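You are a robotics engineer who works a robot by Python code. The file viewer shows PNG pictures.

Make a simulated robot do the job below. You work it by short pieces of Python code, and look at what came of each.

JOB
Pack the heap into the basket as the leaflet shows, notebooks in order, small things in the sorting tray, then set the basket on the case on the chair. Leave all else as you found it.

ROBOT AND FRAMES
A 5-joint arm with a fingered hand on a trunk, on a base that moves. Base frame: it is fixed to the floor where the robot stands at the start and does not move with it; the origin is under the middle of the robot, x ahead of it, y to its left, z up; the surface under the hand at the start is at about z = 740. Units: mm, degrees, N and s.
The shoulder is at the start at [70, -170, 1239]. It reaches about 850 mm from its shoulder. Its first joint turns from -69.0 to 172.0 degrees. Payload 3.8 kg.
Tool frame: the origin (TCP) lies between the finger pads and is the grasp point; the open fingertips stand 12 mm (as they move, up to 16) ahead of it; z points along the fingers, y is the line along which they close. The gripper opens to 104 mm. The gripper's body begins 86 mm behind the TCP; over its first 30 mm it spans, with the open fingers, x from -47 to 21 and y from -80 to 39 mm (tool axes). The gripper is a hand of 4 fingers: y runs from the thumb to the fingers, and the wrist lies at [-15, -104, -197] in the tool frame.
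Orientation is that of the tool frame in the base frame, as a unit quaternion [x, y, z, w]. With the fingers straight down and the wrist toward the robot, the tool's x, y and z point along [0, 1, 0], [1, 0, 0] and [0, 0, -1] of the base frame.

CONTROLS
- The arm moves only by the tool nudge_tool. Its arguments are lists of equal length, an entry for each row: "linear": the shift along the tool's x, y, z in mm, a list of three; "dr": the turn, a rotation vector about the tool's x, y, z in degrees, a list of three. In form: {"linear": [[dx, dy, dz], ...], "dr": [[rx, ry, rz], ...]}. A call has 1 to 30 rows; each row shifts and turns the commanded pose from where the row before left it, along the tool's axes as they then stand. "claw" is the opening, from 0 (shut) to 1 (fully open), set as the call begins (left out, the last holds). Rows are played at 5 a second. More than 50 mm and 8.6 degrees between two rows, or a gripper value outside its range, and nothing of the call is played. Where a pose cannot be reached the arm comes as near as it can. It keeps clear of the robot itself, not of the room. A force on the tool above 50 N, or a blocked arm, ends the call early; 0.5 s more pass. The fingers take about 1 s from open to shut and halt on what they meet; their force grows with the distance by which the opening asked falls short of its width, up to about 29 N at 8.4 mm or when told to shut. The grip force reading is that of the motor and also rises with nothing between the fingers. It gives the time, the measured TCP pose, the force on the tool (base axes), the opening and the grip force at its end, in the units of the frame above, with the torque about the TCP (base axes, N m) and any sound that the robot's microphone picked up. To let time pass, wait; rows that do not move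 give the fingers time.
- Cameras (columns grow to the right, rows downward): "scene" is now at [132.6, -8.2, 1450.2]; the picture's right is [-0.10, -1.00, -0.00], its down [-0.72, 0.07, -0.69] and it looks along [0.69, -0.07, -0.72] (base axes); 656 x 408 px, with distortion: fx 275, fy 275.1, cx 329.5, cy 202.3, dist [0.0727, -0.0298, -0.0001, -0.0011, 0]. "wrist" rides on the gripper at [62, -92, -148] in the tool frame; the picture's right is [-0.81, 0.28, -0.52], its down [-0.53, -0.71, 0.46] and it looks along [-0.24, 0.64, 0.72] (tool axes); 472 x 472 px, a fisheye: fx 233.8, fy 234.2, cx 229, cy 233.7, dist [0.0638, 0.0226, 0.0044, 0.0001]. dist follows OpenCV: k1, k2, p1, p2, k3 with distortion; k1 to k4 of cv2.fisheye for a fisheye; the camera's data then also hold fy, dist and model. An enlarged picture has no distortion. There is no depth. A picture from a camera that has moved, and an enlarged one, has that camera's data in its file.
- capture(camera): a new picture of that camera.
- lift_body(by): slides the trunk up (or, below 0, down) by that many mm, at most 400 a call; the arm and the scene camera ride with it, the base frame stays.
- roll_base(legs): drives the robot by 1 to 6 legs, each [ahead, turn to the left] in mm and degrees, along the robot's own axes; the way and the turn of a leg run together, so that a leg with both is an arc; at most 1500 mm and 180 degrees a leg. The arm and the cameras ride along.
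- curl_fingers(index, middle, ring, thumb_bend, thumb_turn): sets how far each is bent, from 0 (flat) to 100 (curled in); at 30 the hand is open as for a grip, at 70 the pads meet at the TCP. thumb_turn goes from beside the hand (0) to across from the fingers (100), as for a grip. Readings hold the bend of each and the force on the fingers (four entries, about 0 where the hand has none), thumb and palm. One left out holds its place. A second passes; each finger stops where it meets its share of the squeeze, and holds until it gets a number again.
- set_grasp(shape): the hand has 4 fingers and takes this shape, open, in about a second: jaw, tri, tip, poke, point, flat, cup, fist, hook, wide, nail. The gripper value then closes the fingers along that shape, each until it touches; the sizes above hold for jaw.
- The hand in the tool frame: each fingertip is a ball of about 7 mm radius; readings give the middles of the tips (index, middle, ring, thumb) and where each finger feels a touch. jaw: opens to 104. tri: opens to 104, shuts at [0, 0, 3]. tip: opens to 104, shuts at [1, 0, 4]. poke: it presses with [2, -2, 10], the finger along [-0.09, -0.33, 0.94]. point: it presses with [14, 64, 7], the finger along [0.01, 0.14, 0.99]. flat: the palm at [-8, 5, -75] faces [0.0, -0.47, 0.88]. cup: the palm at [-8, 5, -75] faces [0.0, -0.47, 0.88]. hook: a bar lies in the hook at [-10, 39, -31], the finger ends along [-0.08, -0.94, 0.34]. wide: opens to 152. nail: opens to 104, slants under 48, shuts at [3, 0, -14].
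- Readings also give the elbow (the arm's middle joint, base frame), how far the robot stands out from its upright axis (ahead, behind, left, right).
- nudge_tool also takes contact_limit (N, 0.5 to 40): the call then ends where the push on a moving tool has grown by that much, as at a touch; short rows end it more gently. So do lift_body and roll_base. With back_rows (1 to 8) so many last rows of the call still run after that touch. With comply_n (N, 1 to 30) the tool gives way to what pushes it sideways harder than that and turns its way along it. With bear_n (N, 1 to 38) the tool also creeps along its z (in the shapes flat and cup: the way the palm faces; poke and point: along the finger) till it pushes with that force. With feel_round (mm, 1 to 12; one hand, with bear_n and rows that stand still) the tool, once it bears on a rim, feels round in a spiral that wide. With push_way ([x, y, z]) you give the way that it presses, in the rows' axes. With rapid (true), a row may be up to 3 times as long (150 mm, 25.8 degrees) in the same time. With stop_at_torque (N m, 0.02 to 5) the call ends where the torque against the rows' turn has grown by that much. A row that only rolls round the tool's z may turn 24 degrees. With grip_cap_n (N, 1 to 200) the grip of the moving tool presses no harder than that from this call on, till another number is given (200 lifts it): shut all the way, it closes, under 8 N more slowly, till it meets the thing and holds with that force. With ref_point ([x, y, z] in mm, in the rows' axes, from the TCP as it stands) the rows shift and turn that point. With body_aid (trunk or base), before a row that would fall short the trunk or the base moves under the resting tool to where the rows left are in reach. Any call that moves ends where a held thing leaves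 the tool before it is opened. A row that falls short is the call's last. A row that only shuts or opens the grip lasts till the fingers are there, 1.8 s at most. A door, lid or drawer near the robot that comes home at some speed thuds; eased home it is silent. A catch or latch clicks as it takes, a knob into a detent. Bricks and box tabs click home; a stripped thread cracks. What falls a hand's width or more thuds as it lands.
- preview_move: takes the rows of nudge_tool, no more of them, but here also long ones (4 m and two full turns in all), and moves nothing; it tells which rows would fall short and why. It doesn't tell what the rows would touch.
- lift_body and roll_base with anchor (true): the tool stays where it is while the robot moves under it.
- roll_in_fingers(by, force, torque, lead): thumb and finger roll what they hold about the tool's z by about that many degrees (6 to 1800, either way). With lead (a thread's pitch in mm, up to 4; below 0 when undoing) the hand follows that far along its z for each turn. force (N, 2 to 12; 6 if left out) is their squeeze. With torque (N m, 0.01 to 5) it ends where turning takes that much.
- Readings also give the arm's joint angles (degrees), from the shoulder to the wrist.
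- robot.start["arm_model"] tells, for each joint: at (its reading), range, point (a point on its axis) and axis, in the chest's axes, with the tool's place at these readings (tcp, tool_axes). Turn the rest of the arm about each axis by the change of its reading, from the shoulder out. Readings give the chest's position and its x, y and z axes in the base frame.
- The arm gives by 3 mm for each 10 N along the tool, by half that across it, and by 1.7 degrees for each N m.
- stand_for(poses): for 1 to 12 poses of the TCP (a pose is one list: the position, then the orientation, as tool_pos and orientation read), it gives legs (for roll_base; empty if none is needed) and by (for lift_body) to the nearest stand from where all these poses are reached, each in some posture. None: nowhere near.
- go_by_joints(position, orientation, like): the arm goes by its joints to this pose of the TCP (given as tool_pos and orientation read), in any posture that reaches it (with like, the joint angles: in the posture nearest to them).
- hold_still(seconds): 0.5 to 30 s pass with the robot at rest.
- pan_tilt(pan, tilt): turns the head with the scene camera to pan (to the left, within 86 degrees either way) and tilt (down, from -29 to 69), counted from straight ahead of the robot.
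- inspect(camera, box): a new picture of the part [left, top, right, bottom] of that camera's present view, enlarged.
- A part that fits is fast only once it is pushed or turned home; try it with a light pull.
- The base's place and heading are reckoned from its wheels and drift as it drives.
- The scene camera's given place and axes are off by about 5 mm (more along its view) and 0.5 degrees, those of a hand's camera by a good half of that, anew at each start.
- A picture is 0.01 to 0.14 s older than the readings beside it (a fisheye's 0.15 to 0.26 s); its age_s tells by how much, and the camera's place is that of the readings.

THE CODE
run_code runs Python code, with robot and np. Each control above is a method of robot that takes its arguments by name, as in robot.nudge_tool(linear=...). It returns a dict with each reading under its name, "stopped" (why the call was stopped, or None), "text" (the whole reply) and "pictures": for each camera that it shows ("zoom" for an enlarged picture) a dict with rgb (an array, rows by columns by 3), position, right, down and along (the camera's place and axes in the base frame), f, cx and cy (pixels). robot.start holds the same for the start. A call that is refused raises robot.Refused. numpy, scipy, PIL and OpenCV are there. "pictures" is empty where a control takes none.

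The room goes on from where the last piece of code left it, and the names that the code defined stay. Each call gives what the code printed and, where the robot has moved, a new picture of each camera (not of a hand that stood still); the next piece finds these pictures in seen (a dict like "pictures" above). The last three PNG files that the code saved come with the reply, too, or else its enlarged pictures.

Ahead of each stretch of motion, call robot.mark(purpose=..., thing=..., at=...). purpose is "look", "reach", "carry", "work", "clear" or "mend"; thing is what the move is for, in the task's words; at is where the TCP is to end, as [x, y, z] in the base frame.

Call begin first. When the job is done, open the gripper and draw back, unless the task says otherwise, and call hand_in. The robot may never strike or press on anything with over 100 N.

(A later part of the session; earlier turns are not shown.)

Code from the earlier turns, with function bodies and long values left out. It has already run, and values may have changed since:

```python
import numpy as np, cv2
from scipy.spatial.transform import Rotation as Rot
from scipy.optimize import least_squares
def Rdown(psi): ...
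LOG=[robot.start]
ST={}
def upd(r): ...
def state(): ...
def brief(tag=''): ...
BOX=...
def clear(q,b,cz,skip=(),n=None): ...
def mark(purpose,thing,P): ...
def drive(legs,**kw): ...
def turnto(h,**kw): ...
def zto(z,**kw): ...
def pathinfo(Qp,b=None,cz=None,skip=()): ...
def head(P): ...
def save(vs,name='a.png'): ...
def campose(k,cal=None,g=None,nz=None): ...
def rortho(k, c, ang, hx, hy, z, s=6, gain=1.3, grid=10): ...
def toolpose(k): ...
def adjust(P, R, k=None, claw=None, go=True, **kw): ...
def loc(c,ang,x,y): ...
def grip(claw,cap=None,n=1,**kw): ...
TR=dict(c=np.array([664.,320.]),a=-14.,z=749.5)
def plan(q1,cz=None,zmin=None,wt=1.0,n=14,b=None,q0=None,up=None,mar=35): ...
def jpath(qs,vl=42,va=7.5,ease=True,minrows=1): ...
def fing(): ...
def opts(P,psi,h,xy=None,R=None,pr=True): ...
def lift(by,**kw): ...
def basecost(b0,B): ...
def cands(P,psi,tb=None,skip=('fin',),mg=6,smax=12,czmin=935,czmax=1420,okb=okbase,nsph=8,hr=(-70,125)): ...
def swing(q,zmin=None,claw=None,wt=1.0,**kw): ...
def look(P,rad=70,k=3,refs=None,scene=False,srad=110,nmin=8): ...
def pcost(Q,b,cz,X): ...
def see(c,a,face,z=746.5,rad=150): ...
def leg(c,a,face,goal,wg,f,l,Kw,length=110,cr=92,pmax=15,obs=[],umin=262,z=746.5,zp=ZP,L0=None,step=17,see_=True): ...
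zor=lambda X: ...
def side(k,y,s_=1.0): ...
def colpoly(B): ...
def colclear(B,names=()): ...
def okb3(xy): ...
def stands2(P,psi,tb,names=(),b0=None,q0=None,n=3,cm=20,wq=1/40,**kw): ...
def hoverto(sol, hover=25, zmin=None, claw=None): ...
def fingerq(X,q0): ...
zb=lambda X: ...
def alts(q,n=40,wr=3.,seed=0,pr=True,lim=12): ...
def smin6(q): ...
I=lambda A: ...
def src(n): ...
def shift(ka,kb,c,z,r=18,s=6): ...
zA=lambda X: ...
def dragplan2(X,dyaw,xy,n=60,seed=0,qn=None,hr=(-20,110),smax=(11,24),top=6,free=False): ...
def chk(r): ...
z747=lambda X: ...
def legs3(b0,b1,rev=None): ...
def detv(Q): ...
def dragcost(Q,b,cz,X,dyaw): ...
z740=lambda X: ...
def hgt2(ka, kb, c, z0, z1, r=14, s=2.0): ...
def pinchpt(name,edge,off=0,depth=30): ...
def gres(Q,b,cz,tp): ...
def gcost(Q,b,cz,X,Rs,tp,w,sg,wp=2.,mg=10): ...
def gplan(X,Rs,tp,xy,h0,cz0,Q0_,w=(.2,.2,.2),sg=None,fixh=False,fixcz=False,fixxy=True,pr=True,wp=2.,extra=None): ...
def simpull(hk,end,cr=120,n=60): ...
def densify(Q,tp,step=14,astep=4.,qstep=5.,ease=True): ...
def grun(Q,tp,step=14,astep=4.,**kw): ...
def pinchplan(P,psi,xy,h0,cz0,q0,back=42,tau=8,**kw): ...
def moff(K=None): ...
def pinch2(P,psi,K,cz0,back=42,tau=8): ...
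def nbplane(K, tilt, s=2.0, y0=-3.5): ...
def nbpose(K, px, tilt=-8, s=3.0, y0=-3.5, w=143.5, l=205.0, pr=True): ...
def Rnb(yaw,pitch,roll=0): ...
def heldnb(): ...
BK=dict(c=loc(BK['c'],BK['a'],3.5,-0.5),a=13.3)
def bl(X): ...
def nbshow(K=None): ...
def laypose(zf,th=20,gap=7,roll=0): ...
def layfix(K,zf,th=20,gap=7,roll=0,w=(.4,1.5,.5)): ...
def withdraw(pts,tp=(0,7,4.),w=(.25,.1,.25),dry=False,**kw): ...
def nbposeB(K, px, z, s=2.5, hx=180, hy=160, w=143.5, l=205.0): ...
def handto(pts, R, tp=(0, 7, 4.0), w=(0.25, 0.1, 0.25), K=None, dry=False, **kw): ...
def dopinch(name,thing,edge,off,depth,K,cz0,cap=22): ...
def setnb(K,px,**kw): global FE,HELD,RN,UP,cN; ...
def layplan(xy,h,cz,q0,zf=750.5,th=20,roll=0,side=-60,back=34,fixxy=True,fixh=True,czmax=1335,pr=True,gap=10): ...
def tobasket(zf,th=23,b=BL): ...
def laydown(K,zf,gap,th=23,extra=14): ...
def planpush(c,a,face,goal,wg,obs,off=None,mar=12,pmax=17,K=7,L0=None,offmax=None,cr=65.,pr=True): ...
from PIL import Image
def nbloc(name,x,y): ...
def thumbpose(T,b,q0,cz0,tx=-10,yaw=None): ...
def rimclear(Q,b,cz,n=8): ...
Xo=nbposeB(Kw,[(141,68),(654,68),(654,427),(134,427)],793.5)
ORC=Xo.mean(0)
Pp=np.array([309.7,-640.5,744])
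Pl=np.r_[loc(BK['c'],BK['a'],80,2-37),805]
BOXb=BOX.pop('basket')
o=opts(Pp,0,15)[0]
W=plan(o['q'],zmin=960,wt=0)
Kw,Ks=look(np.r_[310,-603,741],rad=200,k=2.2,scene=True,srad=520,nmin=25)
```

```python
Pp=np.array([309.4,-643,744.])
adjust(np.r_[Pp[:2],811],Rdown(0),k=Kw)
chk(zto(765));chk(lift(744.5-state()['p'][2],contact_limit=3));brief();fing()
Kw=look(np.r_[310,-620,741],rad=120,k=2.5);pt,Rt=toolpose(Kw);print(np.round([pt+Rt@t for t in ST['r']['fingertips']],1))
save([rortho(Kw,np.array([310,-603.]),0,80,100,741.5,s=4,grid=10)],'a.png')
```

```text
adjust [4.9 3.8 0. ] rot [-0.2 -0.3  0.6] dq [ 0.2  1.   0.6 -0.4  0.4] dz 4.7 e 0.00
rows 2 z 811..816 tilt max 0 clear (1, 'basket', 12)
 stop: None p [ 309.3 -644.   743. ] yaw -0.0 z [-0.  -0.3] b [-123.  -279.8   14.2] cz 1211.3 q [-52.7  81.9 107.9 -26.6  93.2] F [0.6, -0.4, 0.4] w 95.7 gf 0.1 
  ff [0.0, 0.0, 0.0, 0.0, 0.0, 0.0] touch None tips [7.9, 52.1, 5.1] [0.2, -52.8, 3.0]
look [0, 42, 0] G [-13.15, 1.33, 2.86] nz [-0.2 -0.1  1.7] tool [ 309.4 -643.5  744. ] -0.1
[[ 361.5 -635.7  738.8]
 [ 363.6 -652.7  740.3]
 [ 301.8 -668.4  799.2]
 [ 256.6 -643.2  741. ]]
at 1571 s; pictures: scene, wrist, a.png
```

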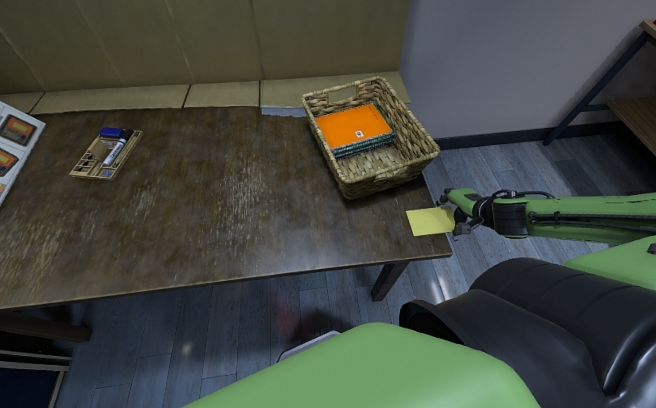

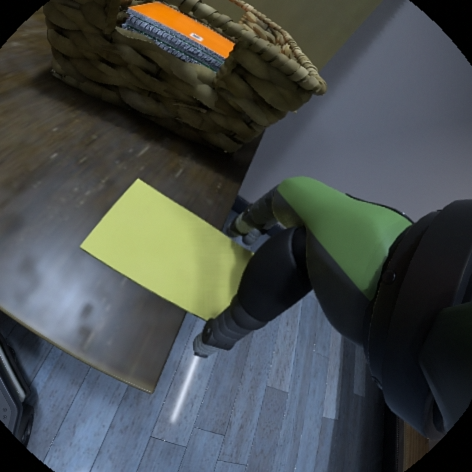

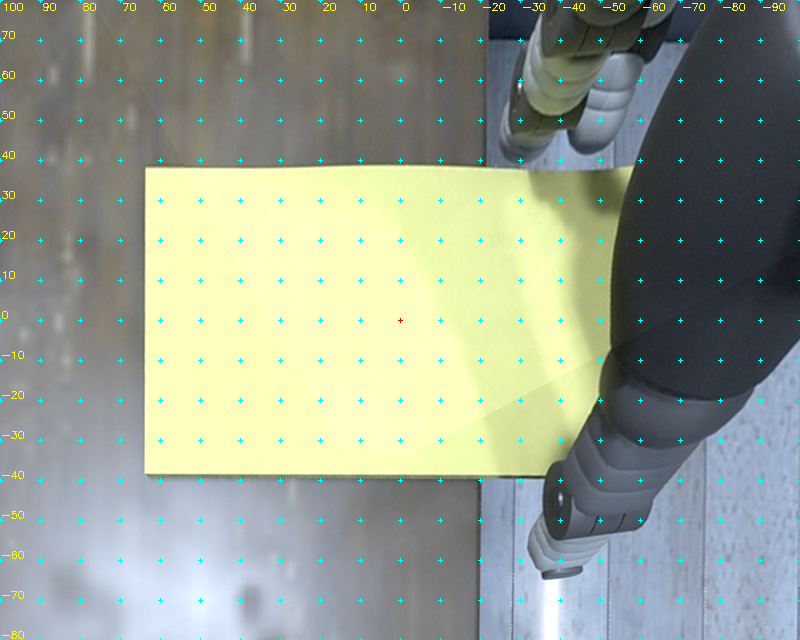

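```python
grip(.55,cap=5,n=5);brief();fing()
mark('carry','yellow pad',Pl)
chk(lift(40));brief();fing()
s=state();Kw=look(s['p']+[0,40,0],rad=120,k=2.5);pt,Rt=toolpose(Kw)
save([rortho(Kw,pt[:2]+[0,40],0,80,100,pt[2]-2.5,s=4,grid=10)],'a.png')
```

```text
stop: None p [ 309.2 -644.2  743.1] yaw 0.0 z [-0.  -0.3] b [-123.2 -280.1   14.2] cz 1211.5 q [-52.7  81.9 107.9 -26.6  93.2] F [-0.1, 0.4, 1.1] w 65.0 gf 5.2 
  ff [3.3, 0.9, 0.0, 0.1, 4.5, 0.0] touch [[8.4, 39.9, -7.5], [-8.8, 39.9, -8.5], None, [-0.3, -35.7, 1.6]] tips [9.1, 42.0, 4.5] [-0.3, -41.0, 2.4]
 stop: None p [ 310.3 -645.   782.6] yaw 0.0 z [-0.  -0.3] b [-122.  -280.4   14.2] cz 1249.2 q [-52.7  81.8 107.9 -26.8  93.1] F [-0.2, 0.1, 0.1] w 63.1 gf 5.2 
  ff [4.8, 0.0, 0.1, 0.1, 5.2, 0.1] touch [[9.9, 41.0, -8.8], None, None, [1.3, -35.0, -0.6]] tips [7.2, 42.3, 4.7] [0.3, -39.9, 3.8]
look [0, 62, 0] G [-13.47, 1.33, 2.84] nz [-1.1 -0.3 -0.2] tool [ 308.4 -643.9  783.6] -0.0
at 1574 s; pictures: scene, wrist, a.png
```

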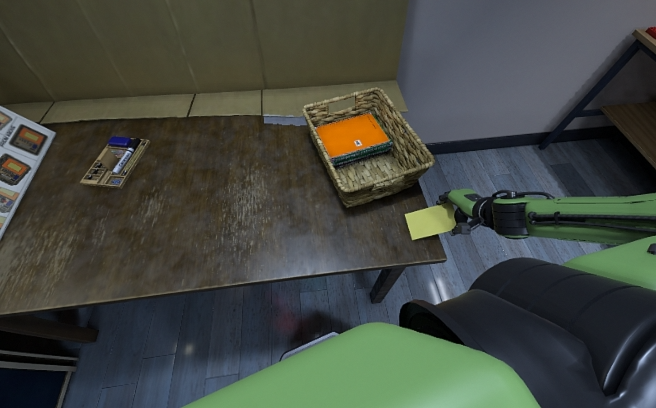

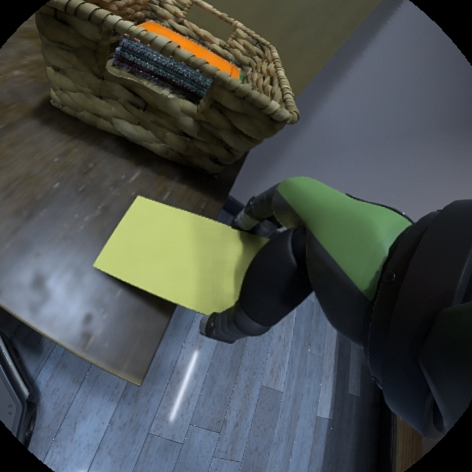

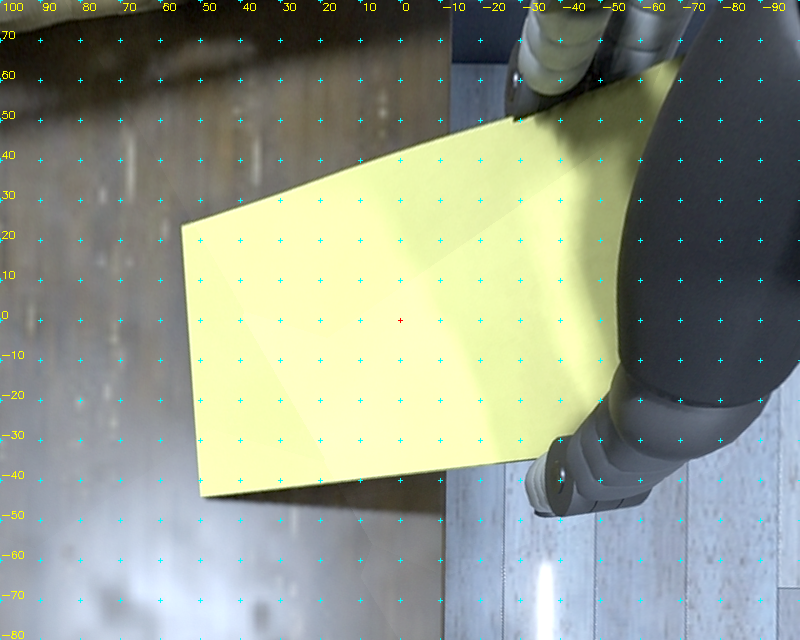

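```python
print(ST['r']['bend'],ST['r']['fingertips'])
def rectpose(K,P3,M,x0):
    # P3: points on the sight rays (D frame), M: model points; returns centre, rotation
    pc=campose(K)[0];D=np.array(P3)-pc;D/=np.linalg.norm(D,axis=1)[:,None]
    return pc,D
def padfit(K,c,z,s,hx,hy,ang,corners,edges,x0,L=127.,Wd=76.):
    # corners: {(sx,sy):px}; edges: list of (side sx, px) points on the long edges (x=+-W/2)
    pc=campose(K)[0];ray=lambda p:(lambda P:(P-pc)/np.linalg.norm(P-pc))(np.r_[loc(c,ang,hx-p[1]/s,hy-p[0]/s),z])
    def f(x):
        R=Rot.from_rotvec(x[3:]/100).as_matrix();o=[]
        for (sx,sy),p in corners.items():
            X=x[:3]+R@[sx*Wd/2,sy*L/2,0]-pc;o+=list((X/np.linalg.norm(X)-ray(p))*200)
        for sx,p in edges:
            A=x[:3]+R@[sx*Wd/2,0,0]-pc;n=np.cross(A,R[:,1]);o.append(n@ray(p)/np.linalg.norm(n)*200)
        return np.array(o)
    r=least_squares(f,x0);R=Rot.from_rotvec(r.x[3:]/100).as_matrix();print('res %.2f'%np.sqrt(2*r.cost),'c',np.round(r.x[:3],1),'rot',np.round(np.degrees(r.x[3:]/100),1),'corners',np.round([r.x[:3]+R@[a*Wd/2,b*L/2,0] for a,b in((1,1),(-1,1),(-1,-1),(1,-1))]).tolist());return r.x[:3],R
cP,RP=padfit(Kw,pt[:2]+[0,40],pt[2]-2.5,4,80,100,0,{(1,1):(182,226),(-1,1):(201,497)},[(1,(500,118)),(1,(670,60)),(1,(350,168)),(-1,(520,460)),(-1,(380,477))],np.r_[pt+[0,40,-5],0,0,0])
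print(Rt.T@(cP-pt))
```

```text
[43.0, 50.0, 100.0, 46.0, 99.0] [[7.2, 42.3, 4.7], [-9.7, 33.1, 3.8], [-25.3, -5.1, -64.1], [0.3, -39.9, 3.8]]
res 0.23 c [ 311.4 -603.8  775.8] rot [-24.4 -10.4   0.3] corners [[351.0, -544.0, 756.0], [276.0, -548.0, 743.0], [272.0, -663.0, 795.0], [347.0, -660.0, 808.0]]
[40.2  3.1  7.8]
at 1574 s; pictures: none, as the robot has not moved
```

```python
mark('mend','yellow pad',Pp)
upd(robot.curl_fingers(middle=41));fing()
chk(lift(744.0-state()['p'][2],contact_limit=3));brief();fing()
upd(robot.set_grasp(shape='tri'));grip(.88,cap=8,n=2);brief();fing()
Kw=look(np.r_[310,-620,741],rad=120,k=2.5);pt,Rt=toolpose(Kw);print(np.round([pt+Rt@t for t in ST['r']['fingertips']],1))
save([rortho(Kw,np.array([310,-603.]),0,80,100,741.5,s=4,grid=10)],'a.png')
```

```text
ff [4.6, 0.0, 0.0, 0.0, 4.8, 0.0] touch [[9.5, 40.6, -8.7], None, None, [1.2, -34.7, 0.3]] tips [9.8, 42.6, 4.3] [0.3, -39.9, 3.8]
 stop: None p [ 308.9 -645.5  743.8] yaw -0.0 z [-0.  -0.3] b [-123.9 -280.7   14.2] cz 1210.6 q [-52.7  81.8 107.9 -26.7  93.1] F [0.4, 0.1, -1.2] w 66.8 gf 4.3 
  ff [4.6, 0.1, 0.0, 0.0, 4.7, 0.0] touch [[9.9, 40.8, -10.5], None, None, [1.1, -34.0, 1.0]] tips [9.5, 41.0, 3.1] [0.9, -39.7, 3.6]
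 stop: None p [ 308.8 -645.5  743.8] yaw -0.0 z [-0.  -0.3] b [-123.9 -280.6   14.2] cz 1210.7 q [-52.7  81.8 107.9 -26.7  93.1] F [0.5, -0.6, 0.7] w 91.9 gf 0.0 
  ff [0.0, 0.0, 0.0, 0.1, 0.0, 0.0] touch None tips [8.0, 52.3, 3.6] [0.2, -54.2, 3.0]
look [0, 43, 0] G [-13.3, 1.5, 2.83] nz [0.4 0.4 0.8] tool [ 308.9 -643.9  745. ] -0.1
[[ 361.2 -635.9  741.5]
 [ 361.7 -653.9  740.9]
 [ 301.7 -668.7  800.9]
 [ 254.7 -643.6  742. ]]
at 1580 s; pictures: scene, wrist, a.png
```

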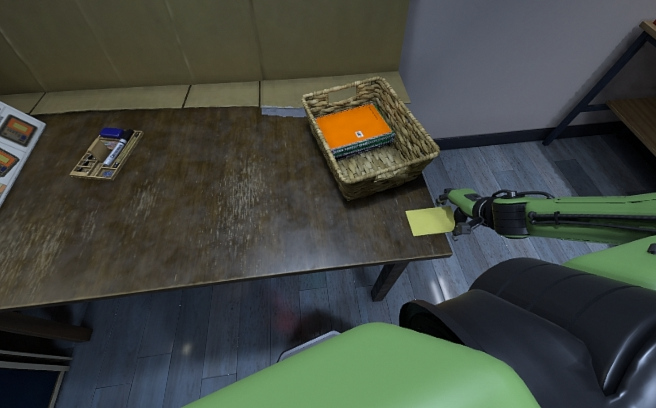

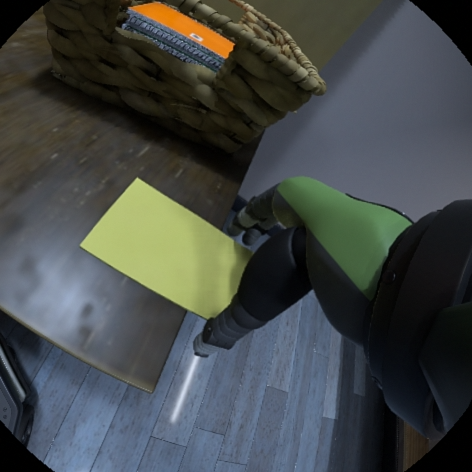

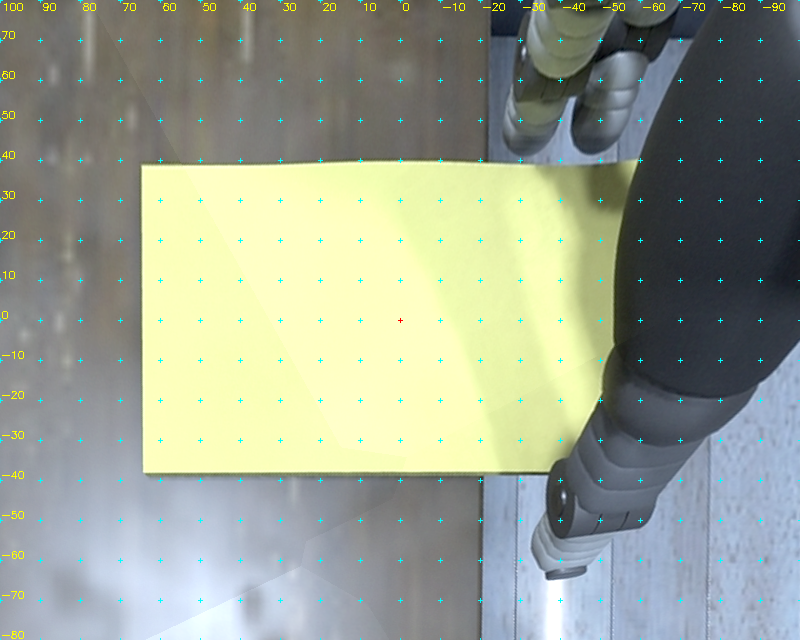

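```python
lift(2.2);brief()
grip(.55,cap=7,n=5);brief();fing();print(ST['r']['fingertips'])
```

```text
stop: None p [ 308.7 -644.6  745.8] yaw -0.0 z [-0.  -0.3] b [-122.6 -280.1   14.2] cz 1215.0 q [-52.7  81.8 107.9 -26.6  93.1] F [-0.4, -0.2, -1.0] w 91.7 gf 0.1 
 stop: None p [ 308.9 -644.7  745.7] yaw -0.0 z [-0.  -0.3] b [-122.6 -280.2   14.2] cz 1214.9 q [-52.7  81.8 107.9 -26.6  93.1] F [-0.6, 0.0, 0.0] w 72.7 gf 7.0 
  ff [3.1, 2.4, 0.1, 0.0, 5.5, 0.0] touch [[9.3, 37.9, 4.2], [-8.8, 37.3, 3.1], None, [0.4, -37.9, 2.7]] tips [9.3, 43.3, 3.8] [-0.9, -43.9, 3.3]
[[9.3, 43.3, 3.8], [-8.8, 43.3, 4.3], [-25.0, -7.2, -62.6], [-0.9, -43.9, 3.3]]
at 1582 s; pictures: scene, wrist
```

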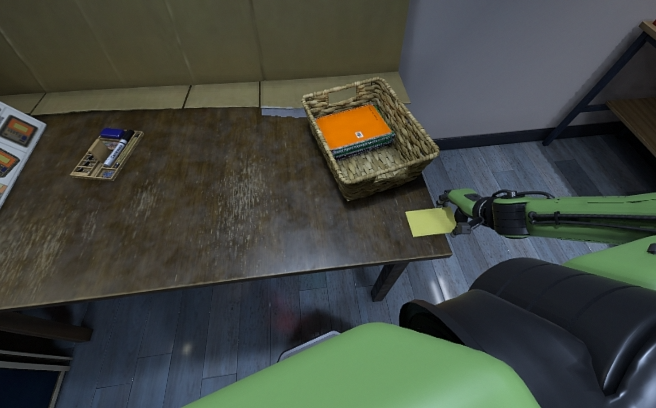

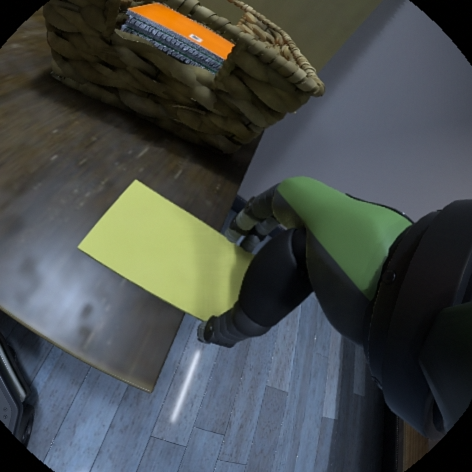

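```python
mark('carry','yellow pad',Pl)
chk(lift(45));brief();fing()
s=state();Kw=look(s['p']+[0,40,0],rad=120,k=2.5);pt,Rt=toolpose(Kw)
save([rortho(Kw,pt[:2]+[0,40],0,80,100,pt[2]-2.5,s=4,grid=10)],'a.png')
```

```text
stop: None p [ 308.3 -643.8  790.9] yaw -0.0 z [-0.  -0.3] b [-123.4 -280.8   14.2] cz 1258.8 q [-52.7  81.8 108.  -26.8  93.1] F [-0.4, 0.4, -0.5] w 72.4 gf 7.0 
  ff [3.1, 2.4, 0.0, 0.0, 5.5, 0.0] touch [[8.7, 38.1, 4.1], [-9.2, 37.7, 2.5], None, [-0.3, -38.0, 3.5]] tips [9.3, 43.3, 3.8] [-0.9, -43.9, 3.3]
look [0, 56, 0] G [-13.42, 1.57, 2.83] nz [-0.5  0.1  1.1] tool [ 308.9 -643.6  791.4] -0.1
at 1583 s; pictures: scene, wrist, a.png
```

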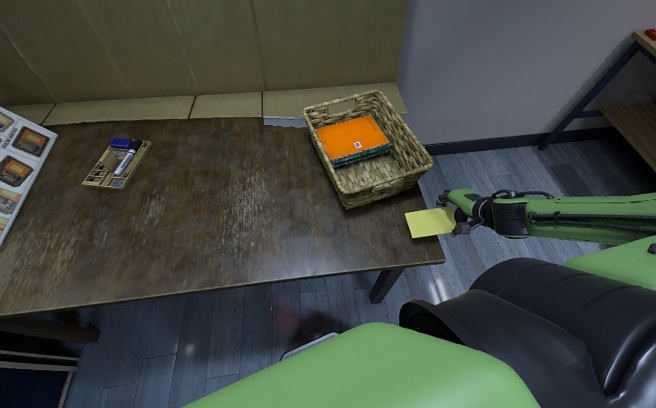

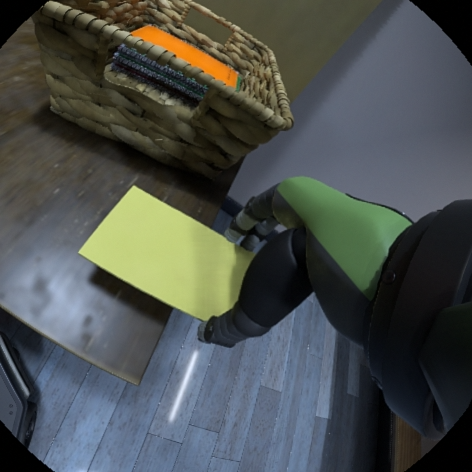

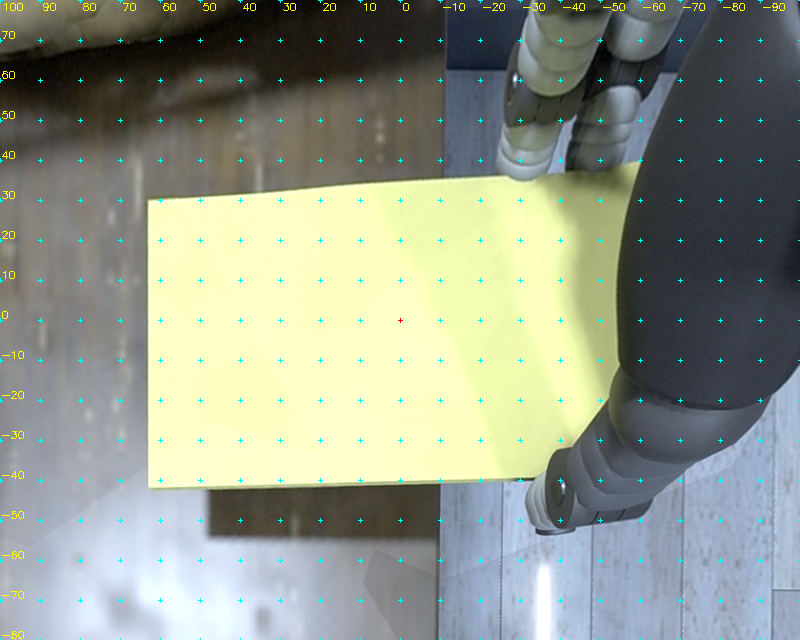

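```python
cP,RP=padfit(Kw,pt[:2]+[0,40],pt[2]-2.5,4,80,100,0,{(1,1):(148,200),(-1,1):(149,487)},[(1,(490,177)),(1,(625,165)),(-1,(520,479)),(-1,(380,483))],np.r_[pt+[0,40,-5],0,0,0])
cPt=Rt.T@(cP-pt);RPt=Rt.T@RP;print(cPt)
HELD=[[x,y,8,8] for x in(-24,40,104) for y in(-40,40)]
Pl=np.r_[loc(BK['c'],BK['a'],81,1.7-cPt[0]),806]
chk(lift(1440-state()['cz']))
s=state();o=opts(Pl,BK['a'],68)[0]
W=plan(o['q'],zmin=940,wt=4);pathinfo(jpath(np.vstack([state()['q'],W])));print(np.round(detv(W)),[clear(q,s['b'],s['cz']) for q in W[::4]])
for h in range(14,70,9): print(h,clear(s['q'],np.r_[s['b'][:2],h],s['cz']),clear(o['q'],np.r_[s['b'][:2],h],s['cz']))
```

```text
res 0.38 c [ 309.2 -600.4  782.2] rot [-6.  -2.8 -0.7] corners [[348.0, -538.0, 777.0], [272.0, -537.0, 774.0], [270.0, -663.0, 787.0], [346.0, -664.0, 791.0]]
[43.2  0.3  9.2]
  h68 [-57  74  39  20 119] cz1249 mg9 s6/15 cl76
rows 12 z 944..998 tilt max 0 clear (107, 'basket', 12)
[-15. -16. -16. -17. -17. -17. -18. -18. -19. -19. -19. -20. -20. -20.
 -20. -20. -20. -20. -20. -20. -20. -20. -19. -19.] [(107, 'basket', 12), (134, 'basket', 12), (192, 'basket', 12), (258, 'basket', 11), (323, 'basket', 11), (383, 'basket', 10)]
14 (109, 'basket', 12) (430, 'basket', 10)
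23 (106, 'basket', 12) (355, 'basket', 11)
32 (106, 'basket', 12) (279, 'basket', 11)
41 (106, 'basket', 12) (212, 'basket', 11)
50 (106, 'basket', 12) (151, 'basket', 11)
59 (108, 'basket', 11) (131, 'basket', 11)
68 (142, 'basket', 11) (131, 'basket', 11)
at 1586 s; pictures: scene, wrist
```

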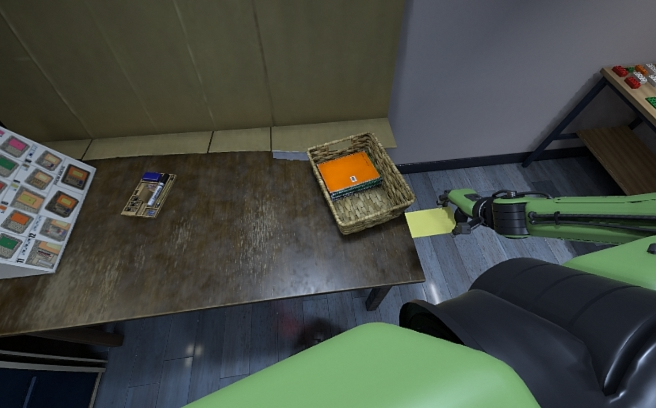

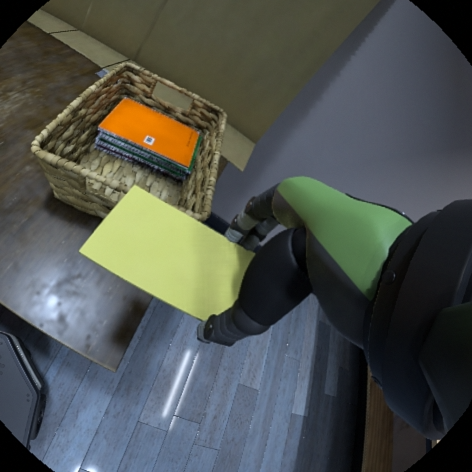

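```python
chk(turnto(68.3));s=state();o=opts(Pl,BK['a'],s['b'][2])[0]
W=plan(o['q'],zmin=940,wt=4);print(min(clear(q,s['b'],s['cz']) for q in W))
chk(swing(o['q'],zmin=940,wt=4,vl=36));fing();head([450,-100,740])
s=state();Kw,Ks=look(np.r_[loc(BK['c'],BK['a'],60,0),800],rad=230,k=2.2,scene=True,srad=520,nmin=25);brief();print(rimclear(o['q'],s['b'],o['cz']))
save([rortho(Kw,BK['c'],BK['a'],200,160,866,s=2,grid=20),rortho(Kw,BK['c'],BK['a'],200,160,795,s=2,grid=20)],'b.png')
```

```text
h69 [-57  73  38  21 119] cz1250 mg9 s6/15 cl76
(76, 'basket', 11)
rows 14 z 942..997 tilt max 0 clear (76, 'basket', 11)
  ff [3.0, 2.5, 0.1, 0.1, 5.4, 0.0] touch [[7.6, 38.3, 3.4], [-9.1, 38.7, 3.3], None, [-0.3, -38.1, 2.6]] tips [8.6, 43.1, 3.6] [-0.3, -44.3, 3.4]
look [18, 415, 0, 50, 0, 202] G [-8.35, 0.06, 2.07] nz [ 0.1 -0.2  0.1] tool [ 656.4 -490.1  995.1] 12.6
 stop: None p [ 656.  -489.2  993.2] yaw 12.5 z [-0.1 -0.2] b [-121.8 -279.8   68. ] cz 1438.6 q [-56.7  72.6  38.3  20.4 119.2] F [-0.2, -0.5, -0.8] w 70.5 gf 6.7 
[318. 240. 190. 150.  98.  39.  66. 111.]
at 1593 s; pictures: scene, wrist, b.png
```

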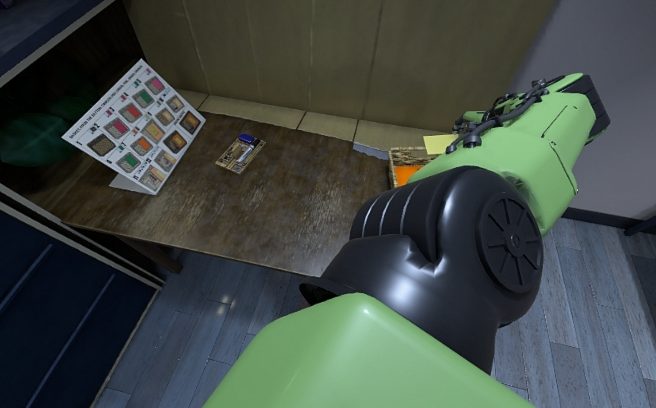

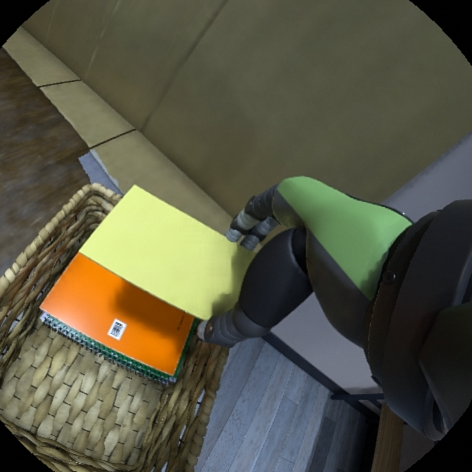

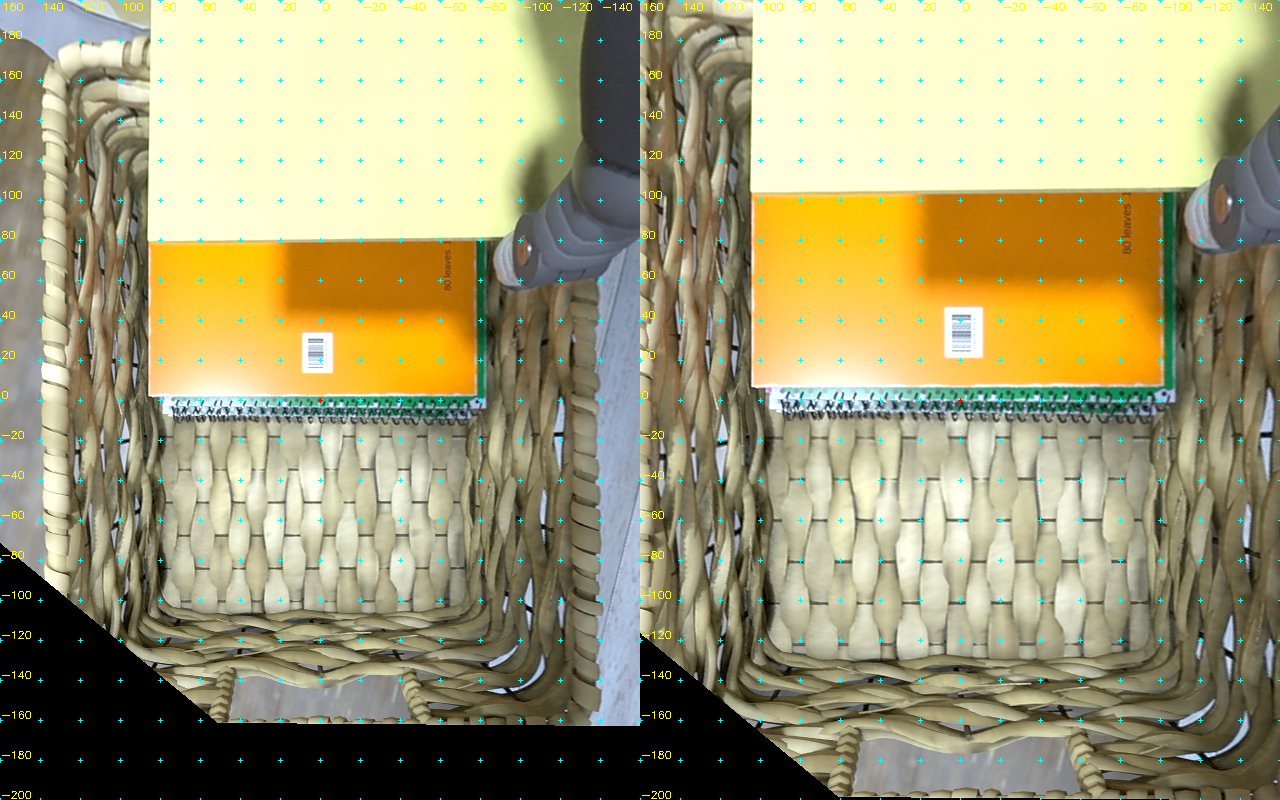

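```python
Pl=np.r_[loc(BK['c'],BK['a'],80.3,1.5-cPt[0]),994]
adjust(Pl,Rdown(BK['a']+.3),k=Kw)
chk(zto(830));lift(-27,contact_limit=2.5);brief();fing()
s=state();Kw=look(np.r_[loc(BK['c'],BK['a'],80,0),797],rad=150,k=2.5);pt,Rt=toolpose(Kw);print(bl(pt),bl(pt+Rt@cPt))
save([rortho(Kw,loc(BK['c'],BK['a'],80,0),BK['a'],100,130,797,s=3,grid=20)],'b.png')
```

```text
adjust [ 2.3  9.6 -0.2] rot [ 0.  -0.1  1. ] dq [ 0.   0.6  1.  -0.5 -0.2] dz 0.7 e 0.00
rows 2 z 994..995 tilt max 0 clear (127, 'basket', 12)
 stop: the force on the tool changed by as much as was asked; the commanded pose is now the measured one p [ 659.4 -480.   807.3] yaw 13.4 z [0.2 0. ] b [-122.1 -279.5   68. ] cz 1253.4 q [-56.3  73.1  39.5  19.4 118.8] F [0.9, 0.5, 0.4] w 69.1 gf 7.4 
  ff [4.3, 3.6, 0.0, 0.1, 8.0, 0.1] touch [[9.0, 36.9, 2.2], [-8.8, 37.8, 4.3], None, [-0.9, -38.8, 2.8]] tips [9.3, 42.0, 3.7] [-1.7, -44.7, 2.4]
look [0, 0, 0] G [-8.35, 0.06, 2.07] nz [0. 0. 0.] tool [ 659.7 -479.6  807.5] 13.4
[ 81.5 -41.  807.5] [ 81.7   2.2 798.3]
at 1599 s; pictures: scene, wrist, b.png
```

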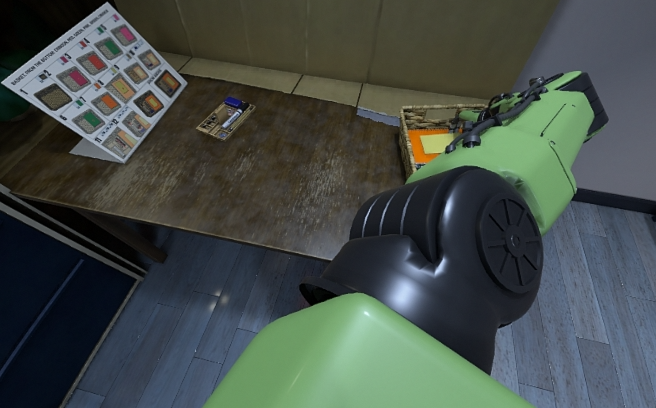

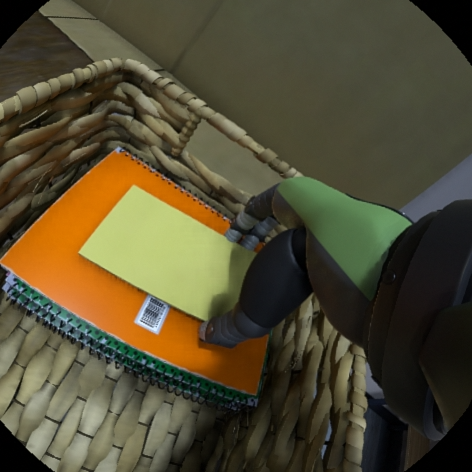

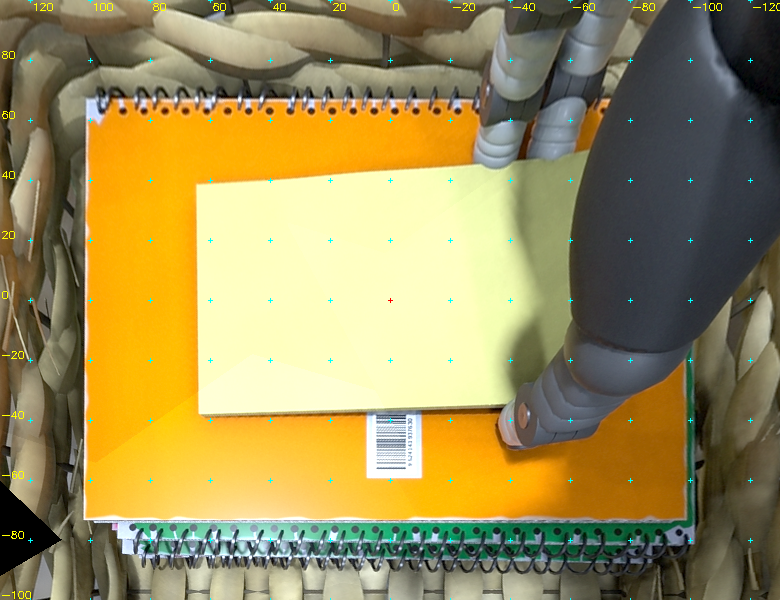

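```python
mark('clear','yellow pad',Pl)
lift(1.5);grip(.88,n=3);fing()
chk(lift(165));brief()
s=state();Kw=look(np.r_[loc(BK['c'],BK['a'],20,0),780],rad=210,k=3);KB1=Kw
save([rortho(Kw,BK['c'],BK['a'],180,140,797,s=2.6,grid=20),rortho(Kw,BK['c'],BK['a'],180,140,751,s=2.6,grid=20)],'b.png')
```

```text
ff [0.0, 0.1, 0.0, 0.0, 0.1, 0.0] touch None tips [8.5, 52.3, 3.4] [-0.2, -54.2, 4.2]
 stop: None p [ 658.8 -481.2  973.2] yaw 13.4 z [0.3 0.1] b [-121.8 -279.8   68. ] cz 1420.9 q [-56.1  72.9  39.3  19.5 118.6] F [-0.4, -0.1, -0.1] w 89.8 gf 0.0 
look [0, 14, 0] G [-8.04, -0.09, 1.95] nz [-0.3 -0.7 -0.5] tool [ 659.7 -483.1  972.2] 13.2
at 1604 s; pictures: scene, wrist, b.png
```

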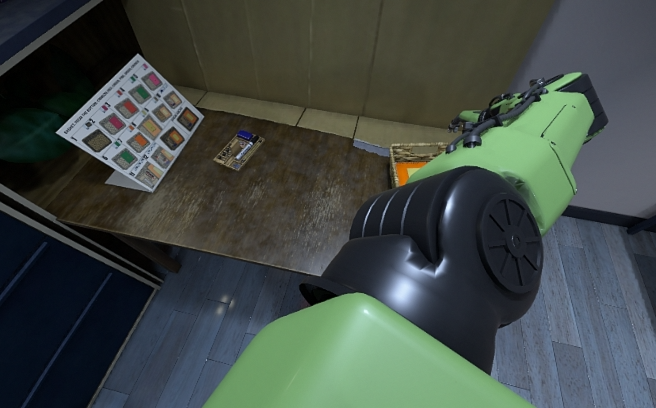

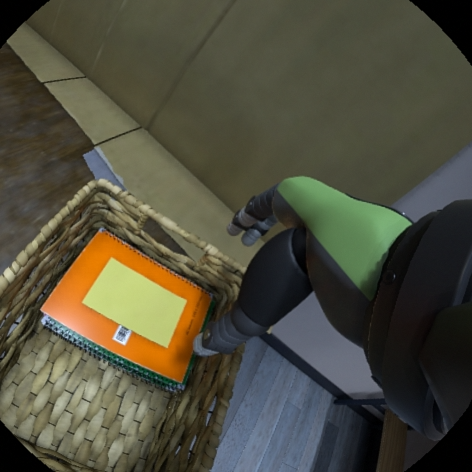

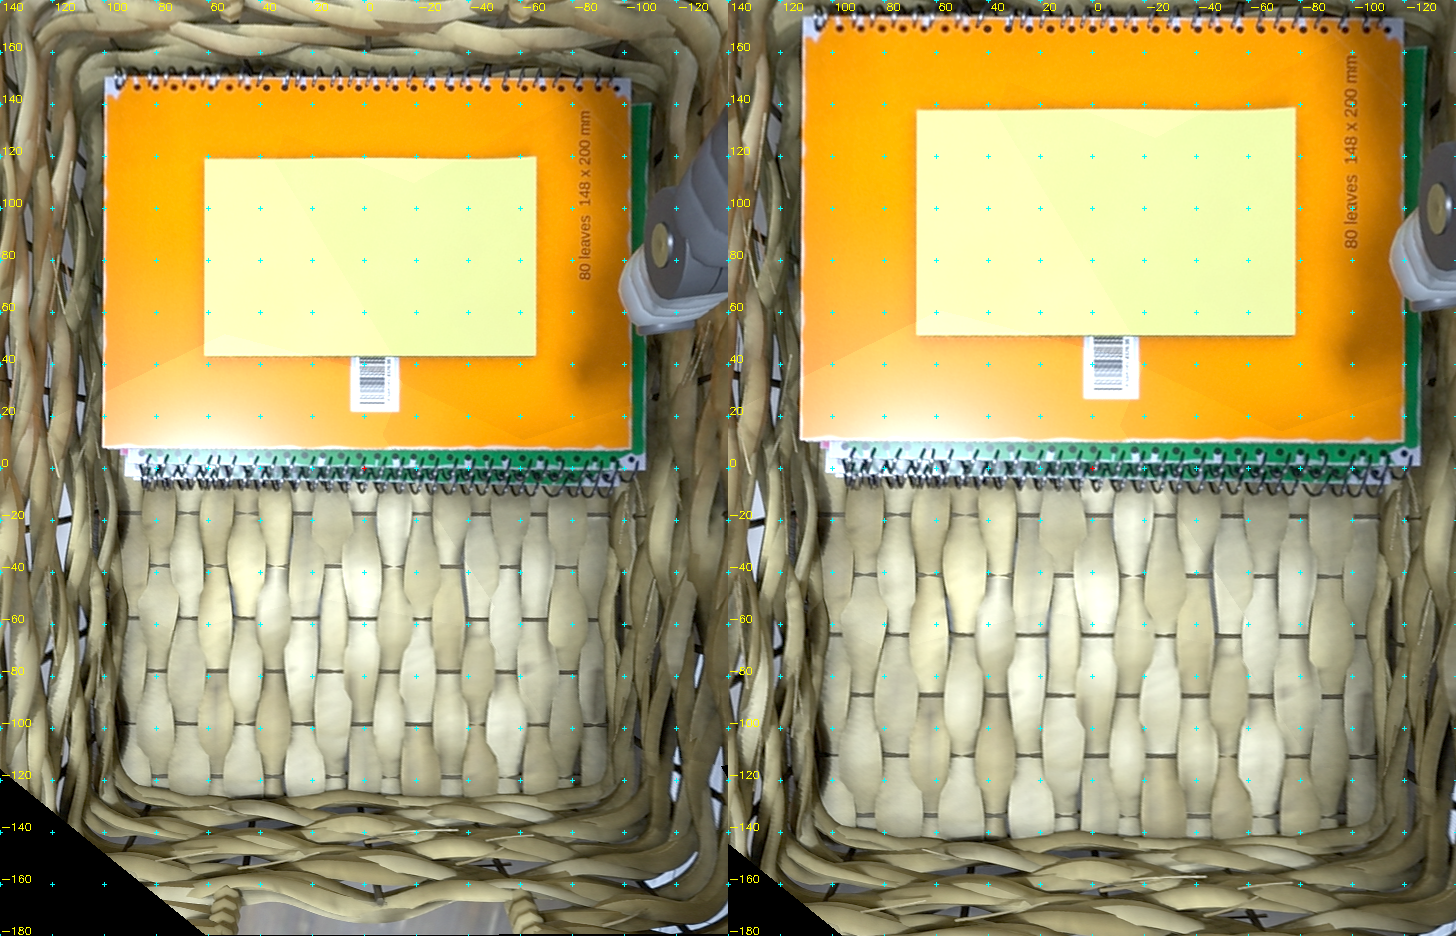

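```python
print(TR);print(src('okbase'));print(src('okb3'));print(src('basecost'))
Pt=np.r_[loc(TR['c'],TR['a'],1,-5),785];psT=TR['a']+90;Pb=np.r_[loc(BK['c'],BK['a'],-75.5,5),797]
BOXb=BOX.pop('basket');HELD=[]
C1=cands(Pt,psT,okb=okb3,hr=(-70,180));C2=cands(Pb,BK['a'],okb=okb3,hr=(-70,180));BOX['basket']=BOXb
from scipy.spatial import cKDTree
s=state();c1=C1['own']+basecost(s['b'],C1['B'])+np.abs(C1['Q']-s['q']).max(1)/60+np.maximum(0,50-colclear(C1['B']))*.1
t2=cKDTree(C2['B'][:,:2]);res=[]
for i in np.argsort(c1)[:3000]:
    js=t2.query_ball_point(C1['B'][i,:2],12)
    if not js: continue
    js=np.array(js);c=C2['own'][js]+np.abs(C2['Q'][js]-C1['Q'][i]).max(1)/60+np.abs(C2['B'][js,2]-C1['B'][i,2])/60;j=js[c.argmin()];res.append((c1[i]+c.min(),i,j))
res.sort();shown=[]
for c,i,j in res:
    if any(np.hypot(*(C1['B'][i,:2]-C1['B'][k,:2]))<40 for k in shown): continue
    shown.append(i);print('%.1f'%c,np.round(C1['B'][i]),np.round(C1['Q'][i]),'cz%.0f mg%.0f s%.0f'%(C1['cz'][i],C1['mg'][i],C1['s0'][i]),'| h%.0f'%C2['B'][j,2],np.round(C2['Q'][j]),'cz%.0f mg%.0f s%.0f'%(C2['cz'][j],C2['mg'][j],C2['s0'][j]),'col',np.round(colclear(np.array([C1['B'][i],C2['B'][j]]))))
    if len(shown)>7: break
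```

```text
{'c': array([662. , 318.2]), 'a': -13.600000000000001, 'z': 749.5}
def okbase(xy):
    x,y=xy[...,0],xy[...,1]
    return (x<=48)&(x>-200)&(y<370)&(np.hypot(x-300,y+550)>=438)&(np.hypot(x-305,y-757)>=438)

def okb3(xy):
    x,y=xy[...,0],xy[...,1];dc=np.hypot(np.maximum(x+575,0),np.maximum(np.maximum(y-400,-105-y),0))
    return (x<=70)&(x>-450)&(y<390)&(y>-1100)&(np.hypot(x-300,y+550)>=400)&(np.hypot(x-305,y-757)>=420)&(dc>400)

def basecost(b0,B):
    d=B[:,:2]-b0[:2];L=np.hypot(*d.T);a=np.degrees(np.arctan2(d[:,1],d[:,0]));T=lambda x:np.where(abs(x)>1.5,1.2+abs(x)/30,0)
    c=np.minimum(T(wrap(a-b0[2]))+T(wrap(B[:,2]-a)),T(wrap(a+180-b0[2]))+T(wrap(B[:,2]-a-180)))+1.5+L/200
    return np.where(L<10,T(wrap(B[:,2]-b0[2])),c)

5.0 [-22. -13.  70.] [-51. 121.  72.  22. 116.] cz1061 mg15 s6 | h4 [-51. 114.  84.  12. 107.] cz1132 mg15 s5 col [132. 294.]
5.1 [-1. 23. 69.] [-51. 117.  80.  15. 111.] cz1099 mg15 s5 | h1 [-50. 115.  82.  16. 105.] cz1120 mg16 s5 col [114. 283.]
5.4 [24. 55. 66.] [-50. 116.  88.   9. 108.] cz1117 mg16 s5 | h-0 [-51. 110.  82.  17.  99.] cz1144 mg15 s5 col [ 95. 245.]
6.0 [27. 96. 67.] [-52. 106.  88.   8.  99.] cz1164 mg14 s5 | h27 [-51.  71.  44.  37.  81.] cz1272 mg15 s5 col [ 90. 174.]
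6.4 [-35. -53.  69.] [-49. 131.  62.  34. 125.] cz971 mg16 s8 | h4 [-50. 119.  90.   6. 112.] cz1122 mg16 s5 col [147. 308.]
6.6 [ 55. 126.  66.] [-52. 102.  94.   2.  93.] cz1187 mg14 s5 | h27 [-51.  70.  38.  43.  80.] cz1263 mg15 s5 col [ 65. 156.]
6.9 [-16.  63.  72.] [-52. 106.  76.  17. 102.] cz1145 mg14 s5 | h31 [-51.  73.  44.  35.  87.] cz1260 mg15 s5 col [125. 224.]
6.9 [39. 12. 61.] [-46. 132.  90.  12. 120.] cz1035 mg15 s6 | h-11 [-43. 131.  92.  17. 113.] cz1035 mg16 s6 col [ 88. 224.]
at 1604 s; pictures: none, as the robot has not moved
```

```python
mark('reach','sorting tray',Pt)
chk(drive([[300,0]]));s=state()
o=opts(Pt,psT,s['b'][2])[0];HELD=[[0,-30,0,12],[0,30,0,14]]
W=plan(o['q'],zmin=930,wt=2);pathinfo(jpath(np.vstack([s['q'],W])))
chk(swing(o['q'],zmin=930,wt=2,claw=.4,grip_cap_n=25));head([600,150,740]);chk(zto(880));brief()
Kw,Ks=look(np.r_[TR['c'],750],rad=200,k=2.5,scene=True,srad=520,nmin=25)
save([rortho(Kw,TR['c'],TR['a'],115,90,749.5,s=4,grid=10),rortho(Kw,TR['c'],TR['a'],115,90,799,s=4,grid=10)],'a.png')
```

```text
h68 [-50 123  77  19 116] cz1061 mg16 s6/15 cl185
rows 16 z 975..1144 tilt max 1 clear (123, 'basket', 11)
rows 16 z 975..1144 tilt max 1 clear (123, 'basket', 11)
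 stop: None p [663.2 313.3 880.7] yaw 76.4 z [ 0.2 -0.1] b [-6.6 -1.3 67.9] cz 1156.2 q [-50.  123.   76.9  19.1 116.2] F [0.3, 0.8, -0.1] w 41.4 gf 0.0 
look [328, 896, 264, 586, 305, 628] G [-9.2, 1.9, 2.26] nz [0.3 0.7 0.9] tool [660.2 316.9 881.3] 76.7
at 1615 s; pictures: scene, wrist, a.png
```

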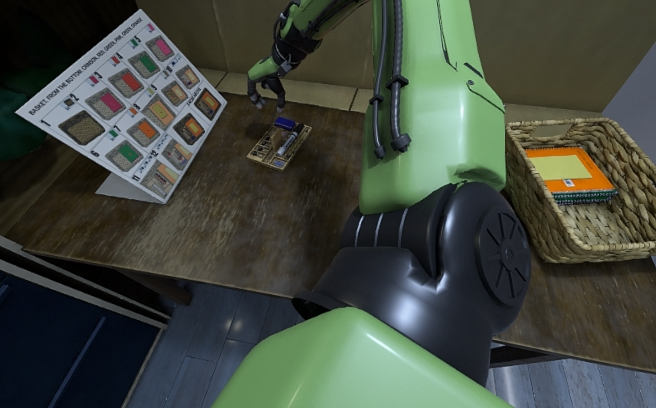

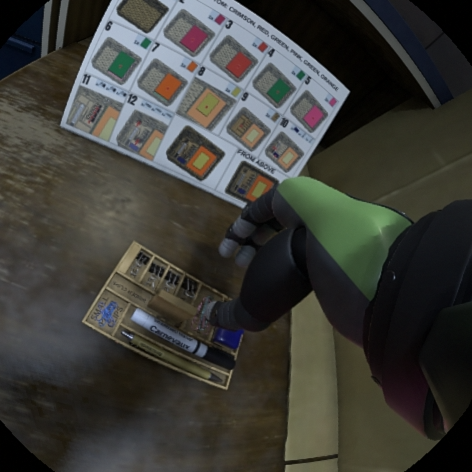

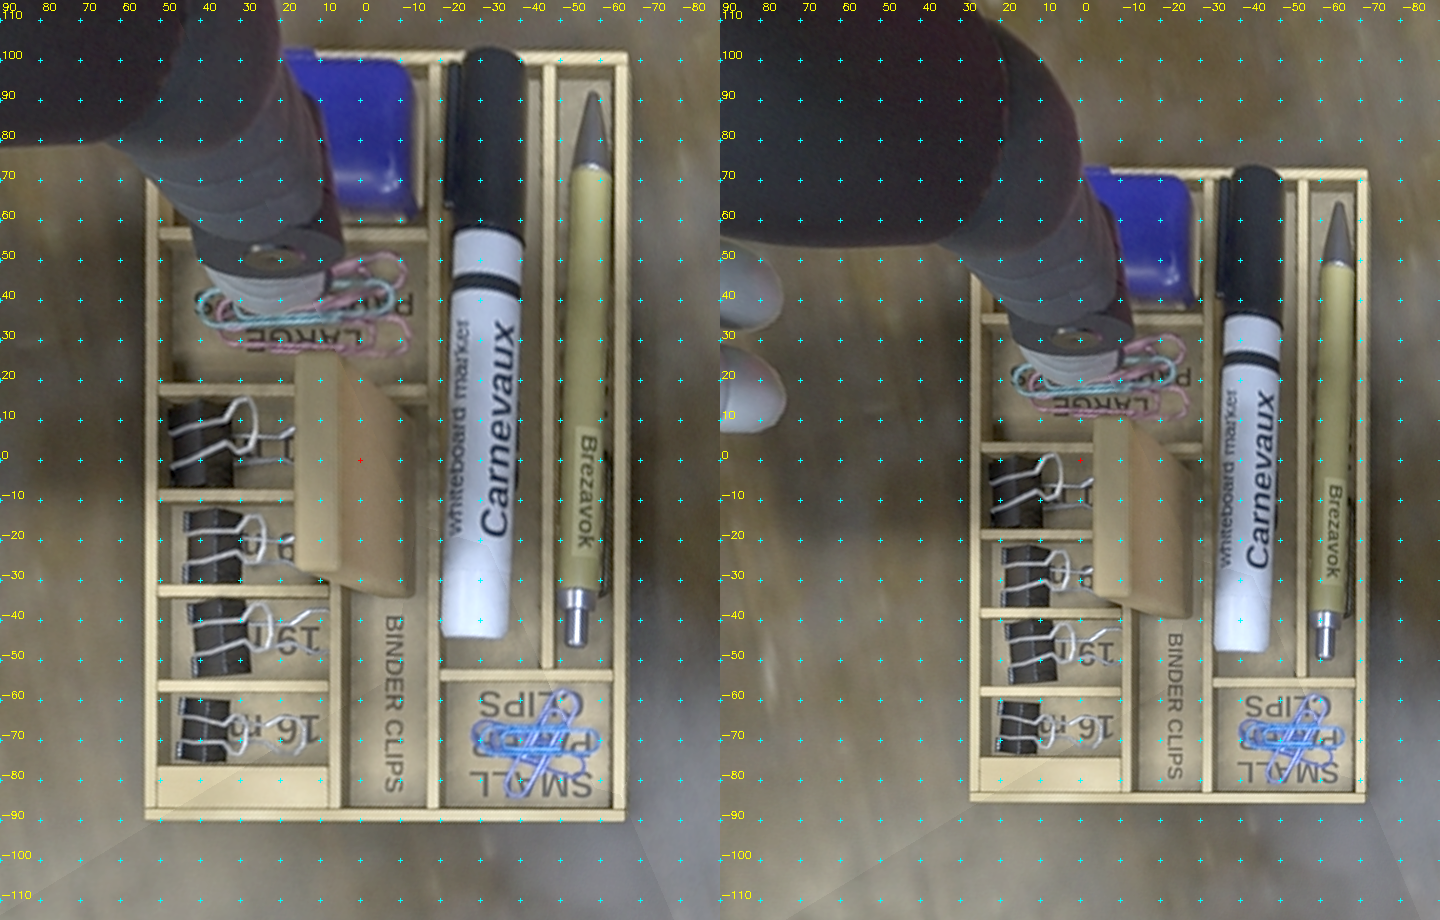

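```python
z=robot.inspect(camera='wrist',box=[150,110,290,215])['pictures']['zoom']['rgb'];Image.fromarray(z).resize((z.shape[1]*2,z.shape[0]*2),Image.LANCZOS).save('a.png')
z=robot.inspect(camera='wrist',box=[50,0,360,215])['pictures']['zoom']['rgb'];Image.fromarray(z).resize((z.shape[1]*2,z.shape[0]*2),Image.LANCZOS).save('b.png')
z=robot.inspect(camera='scene',box=[130,70,235,200])['pictures']['zoom']['rgb'];Image.fromarray(z).resize((z.shape[1]*2,z.shape[0]*2),Image.LANCZOS).save('c.png')
```

```text
at 1615 s; pictures: a.png, b.png, c.png
```

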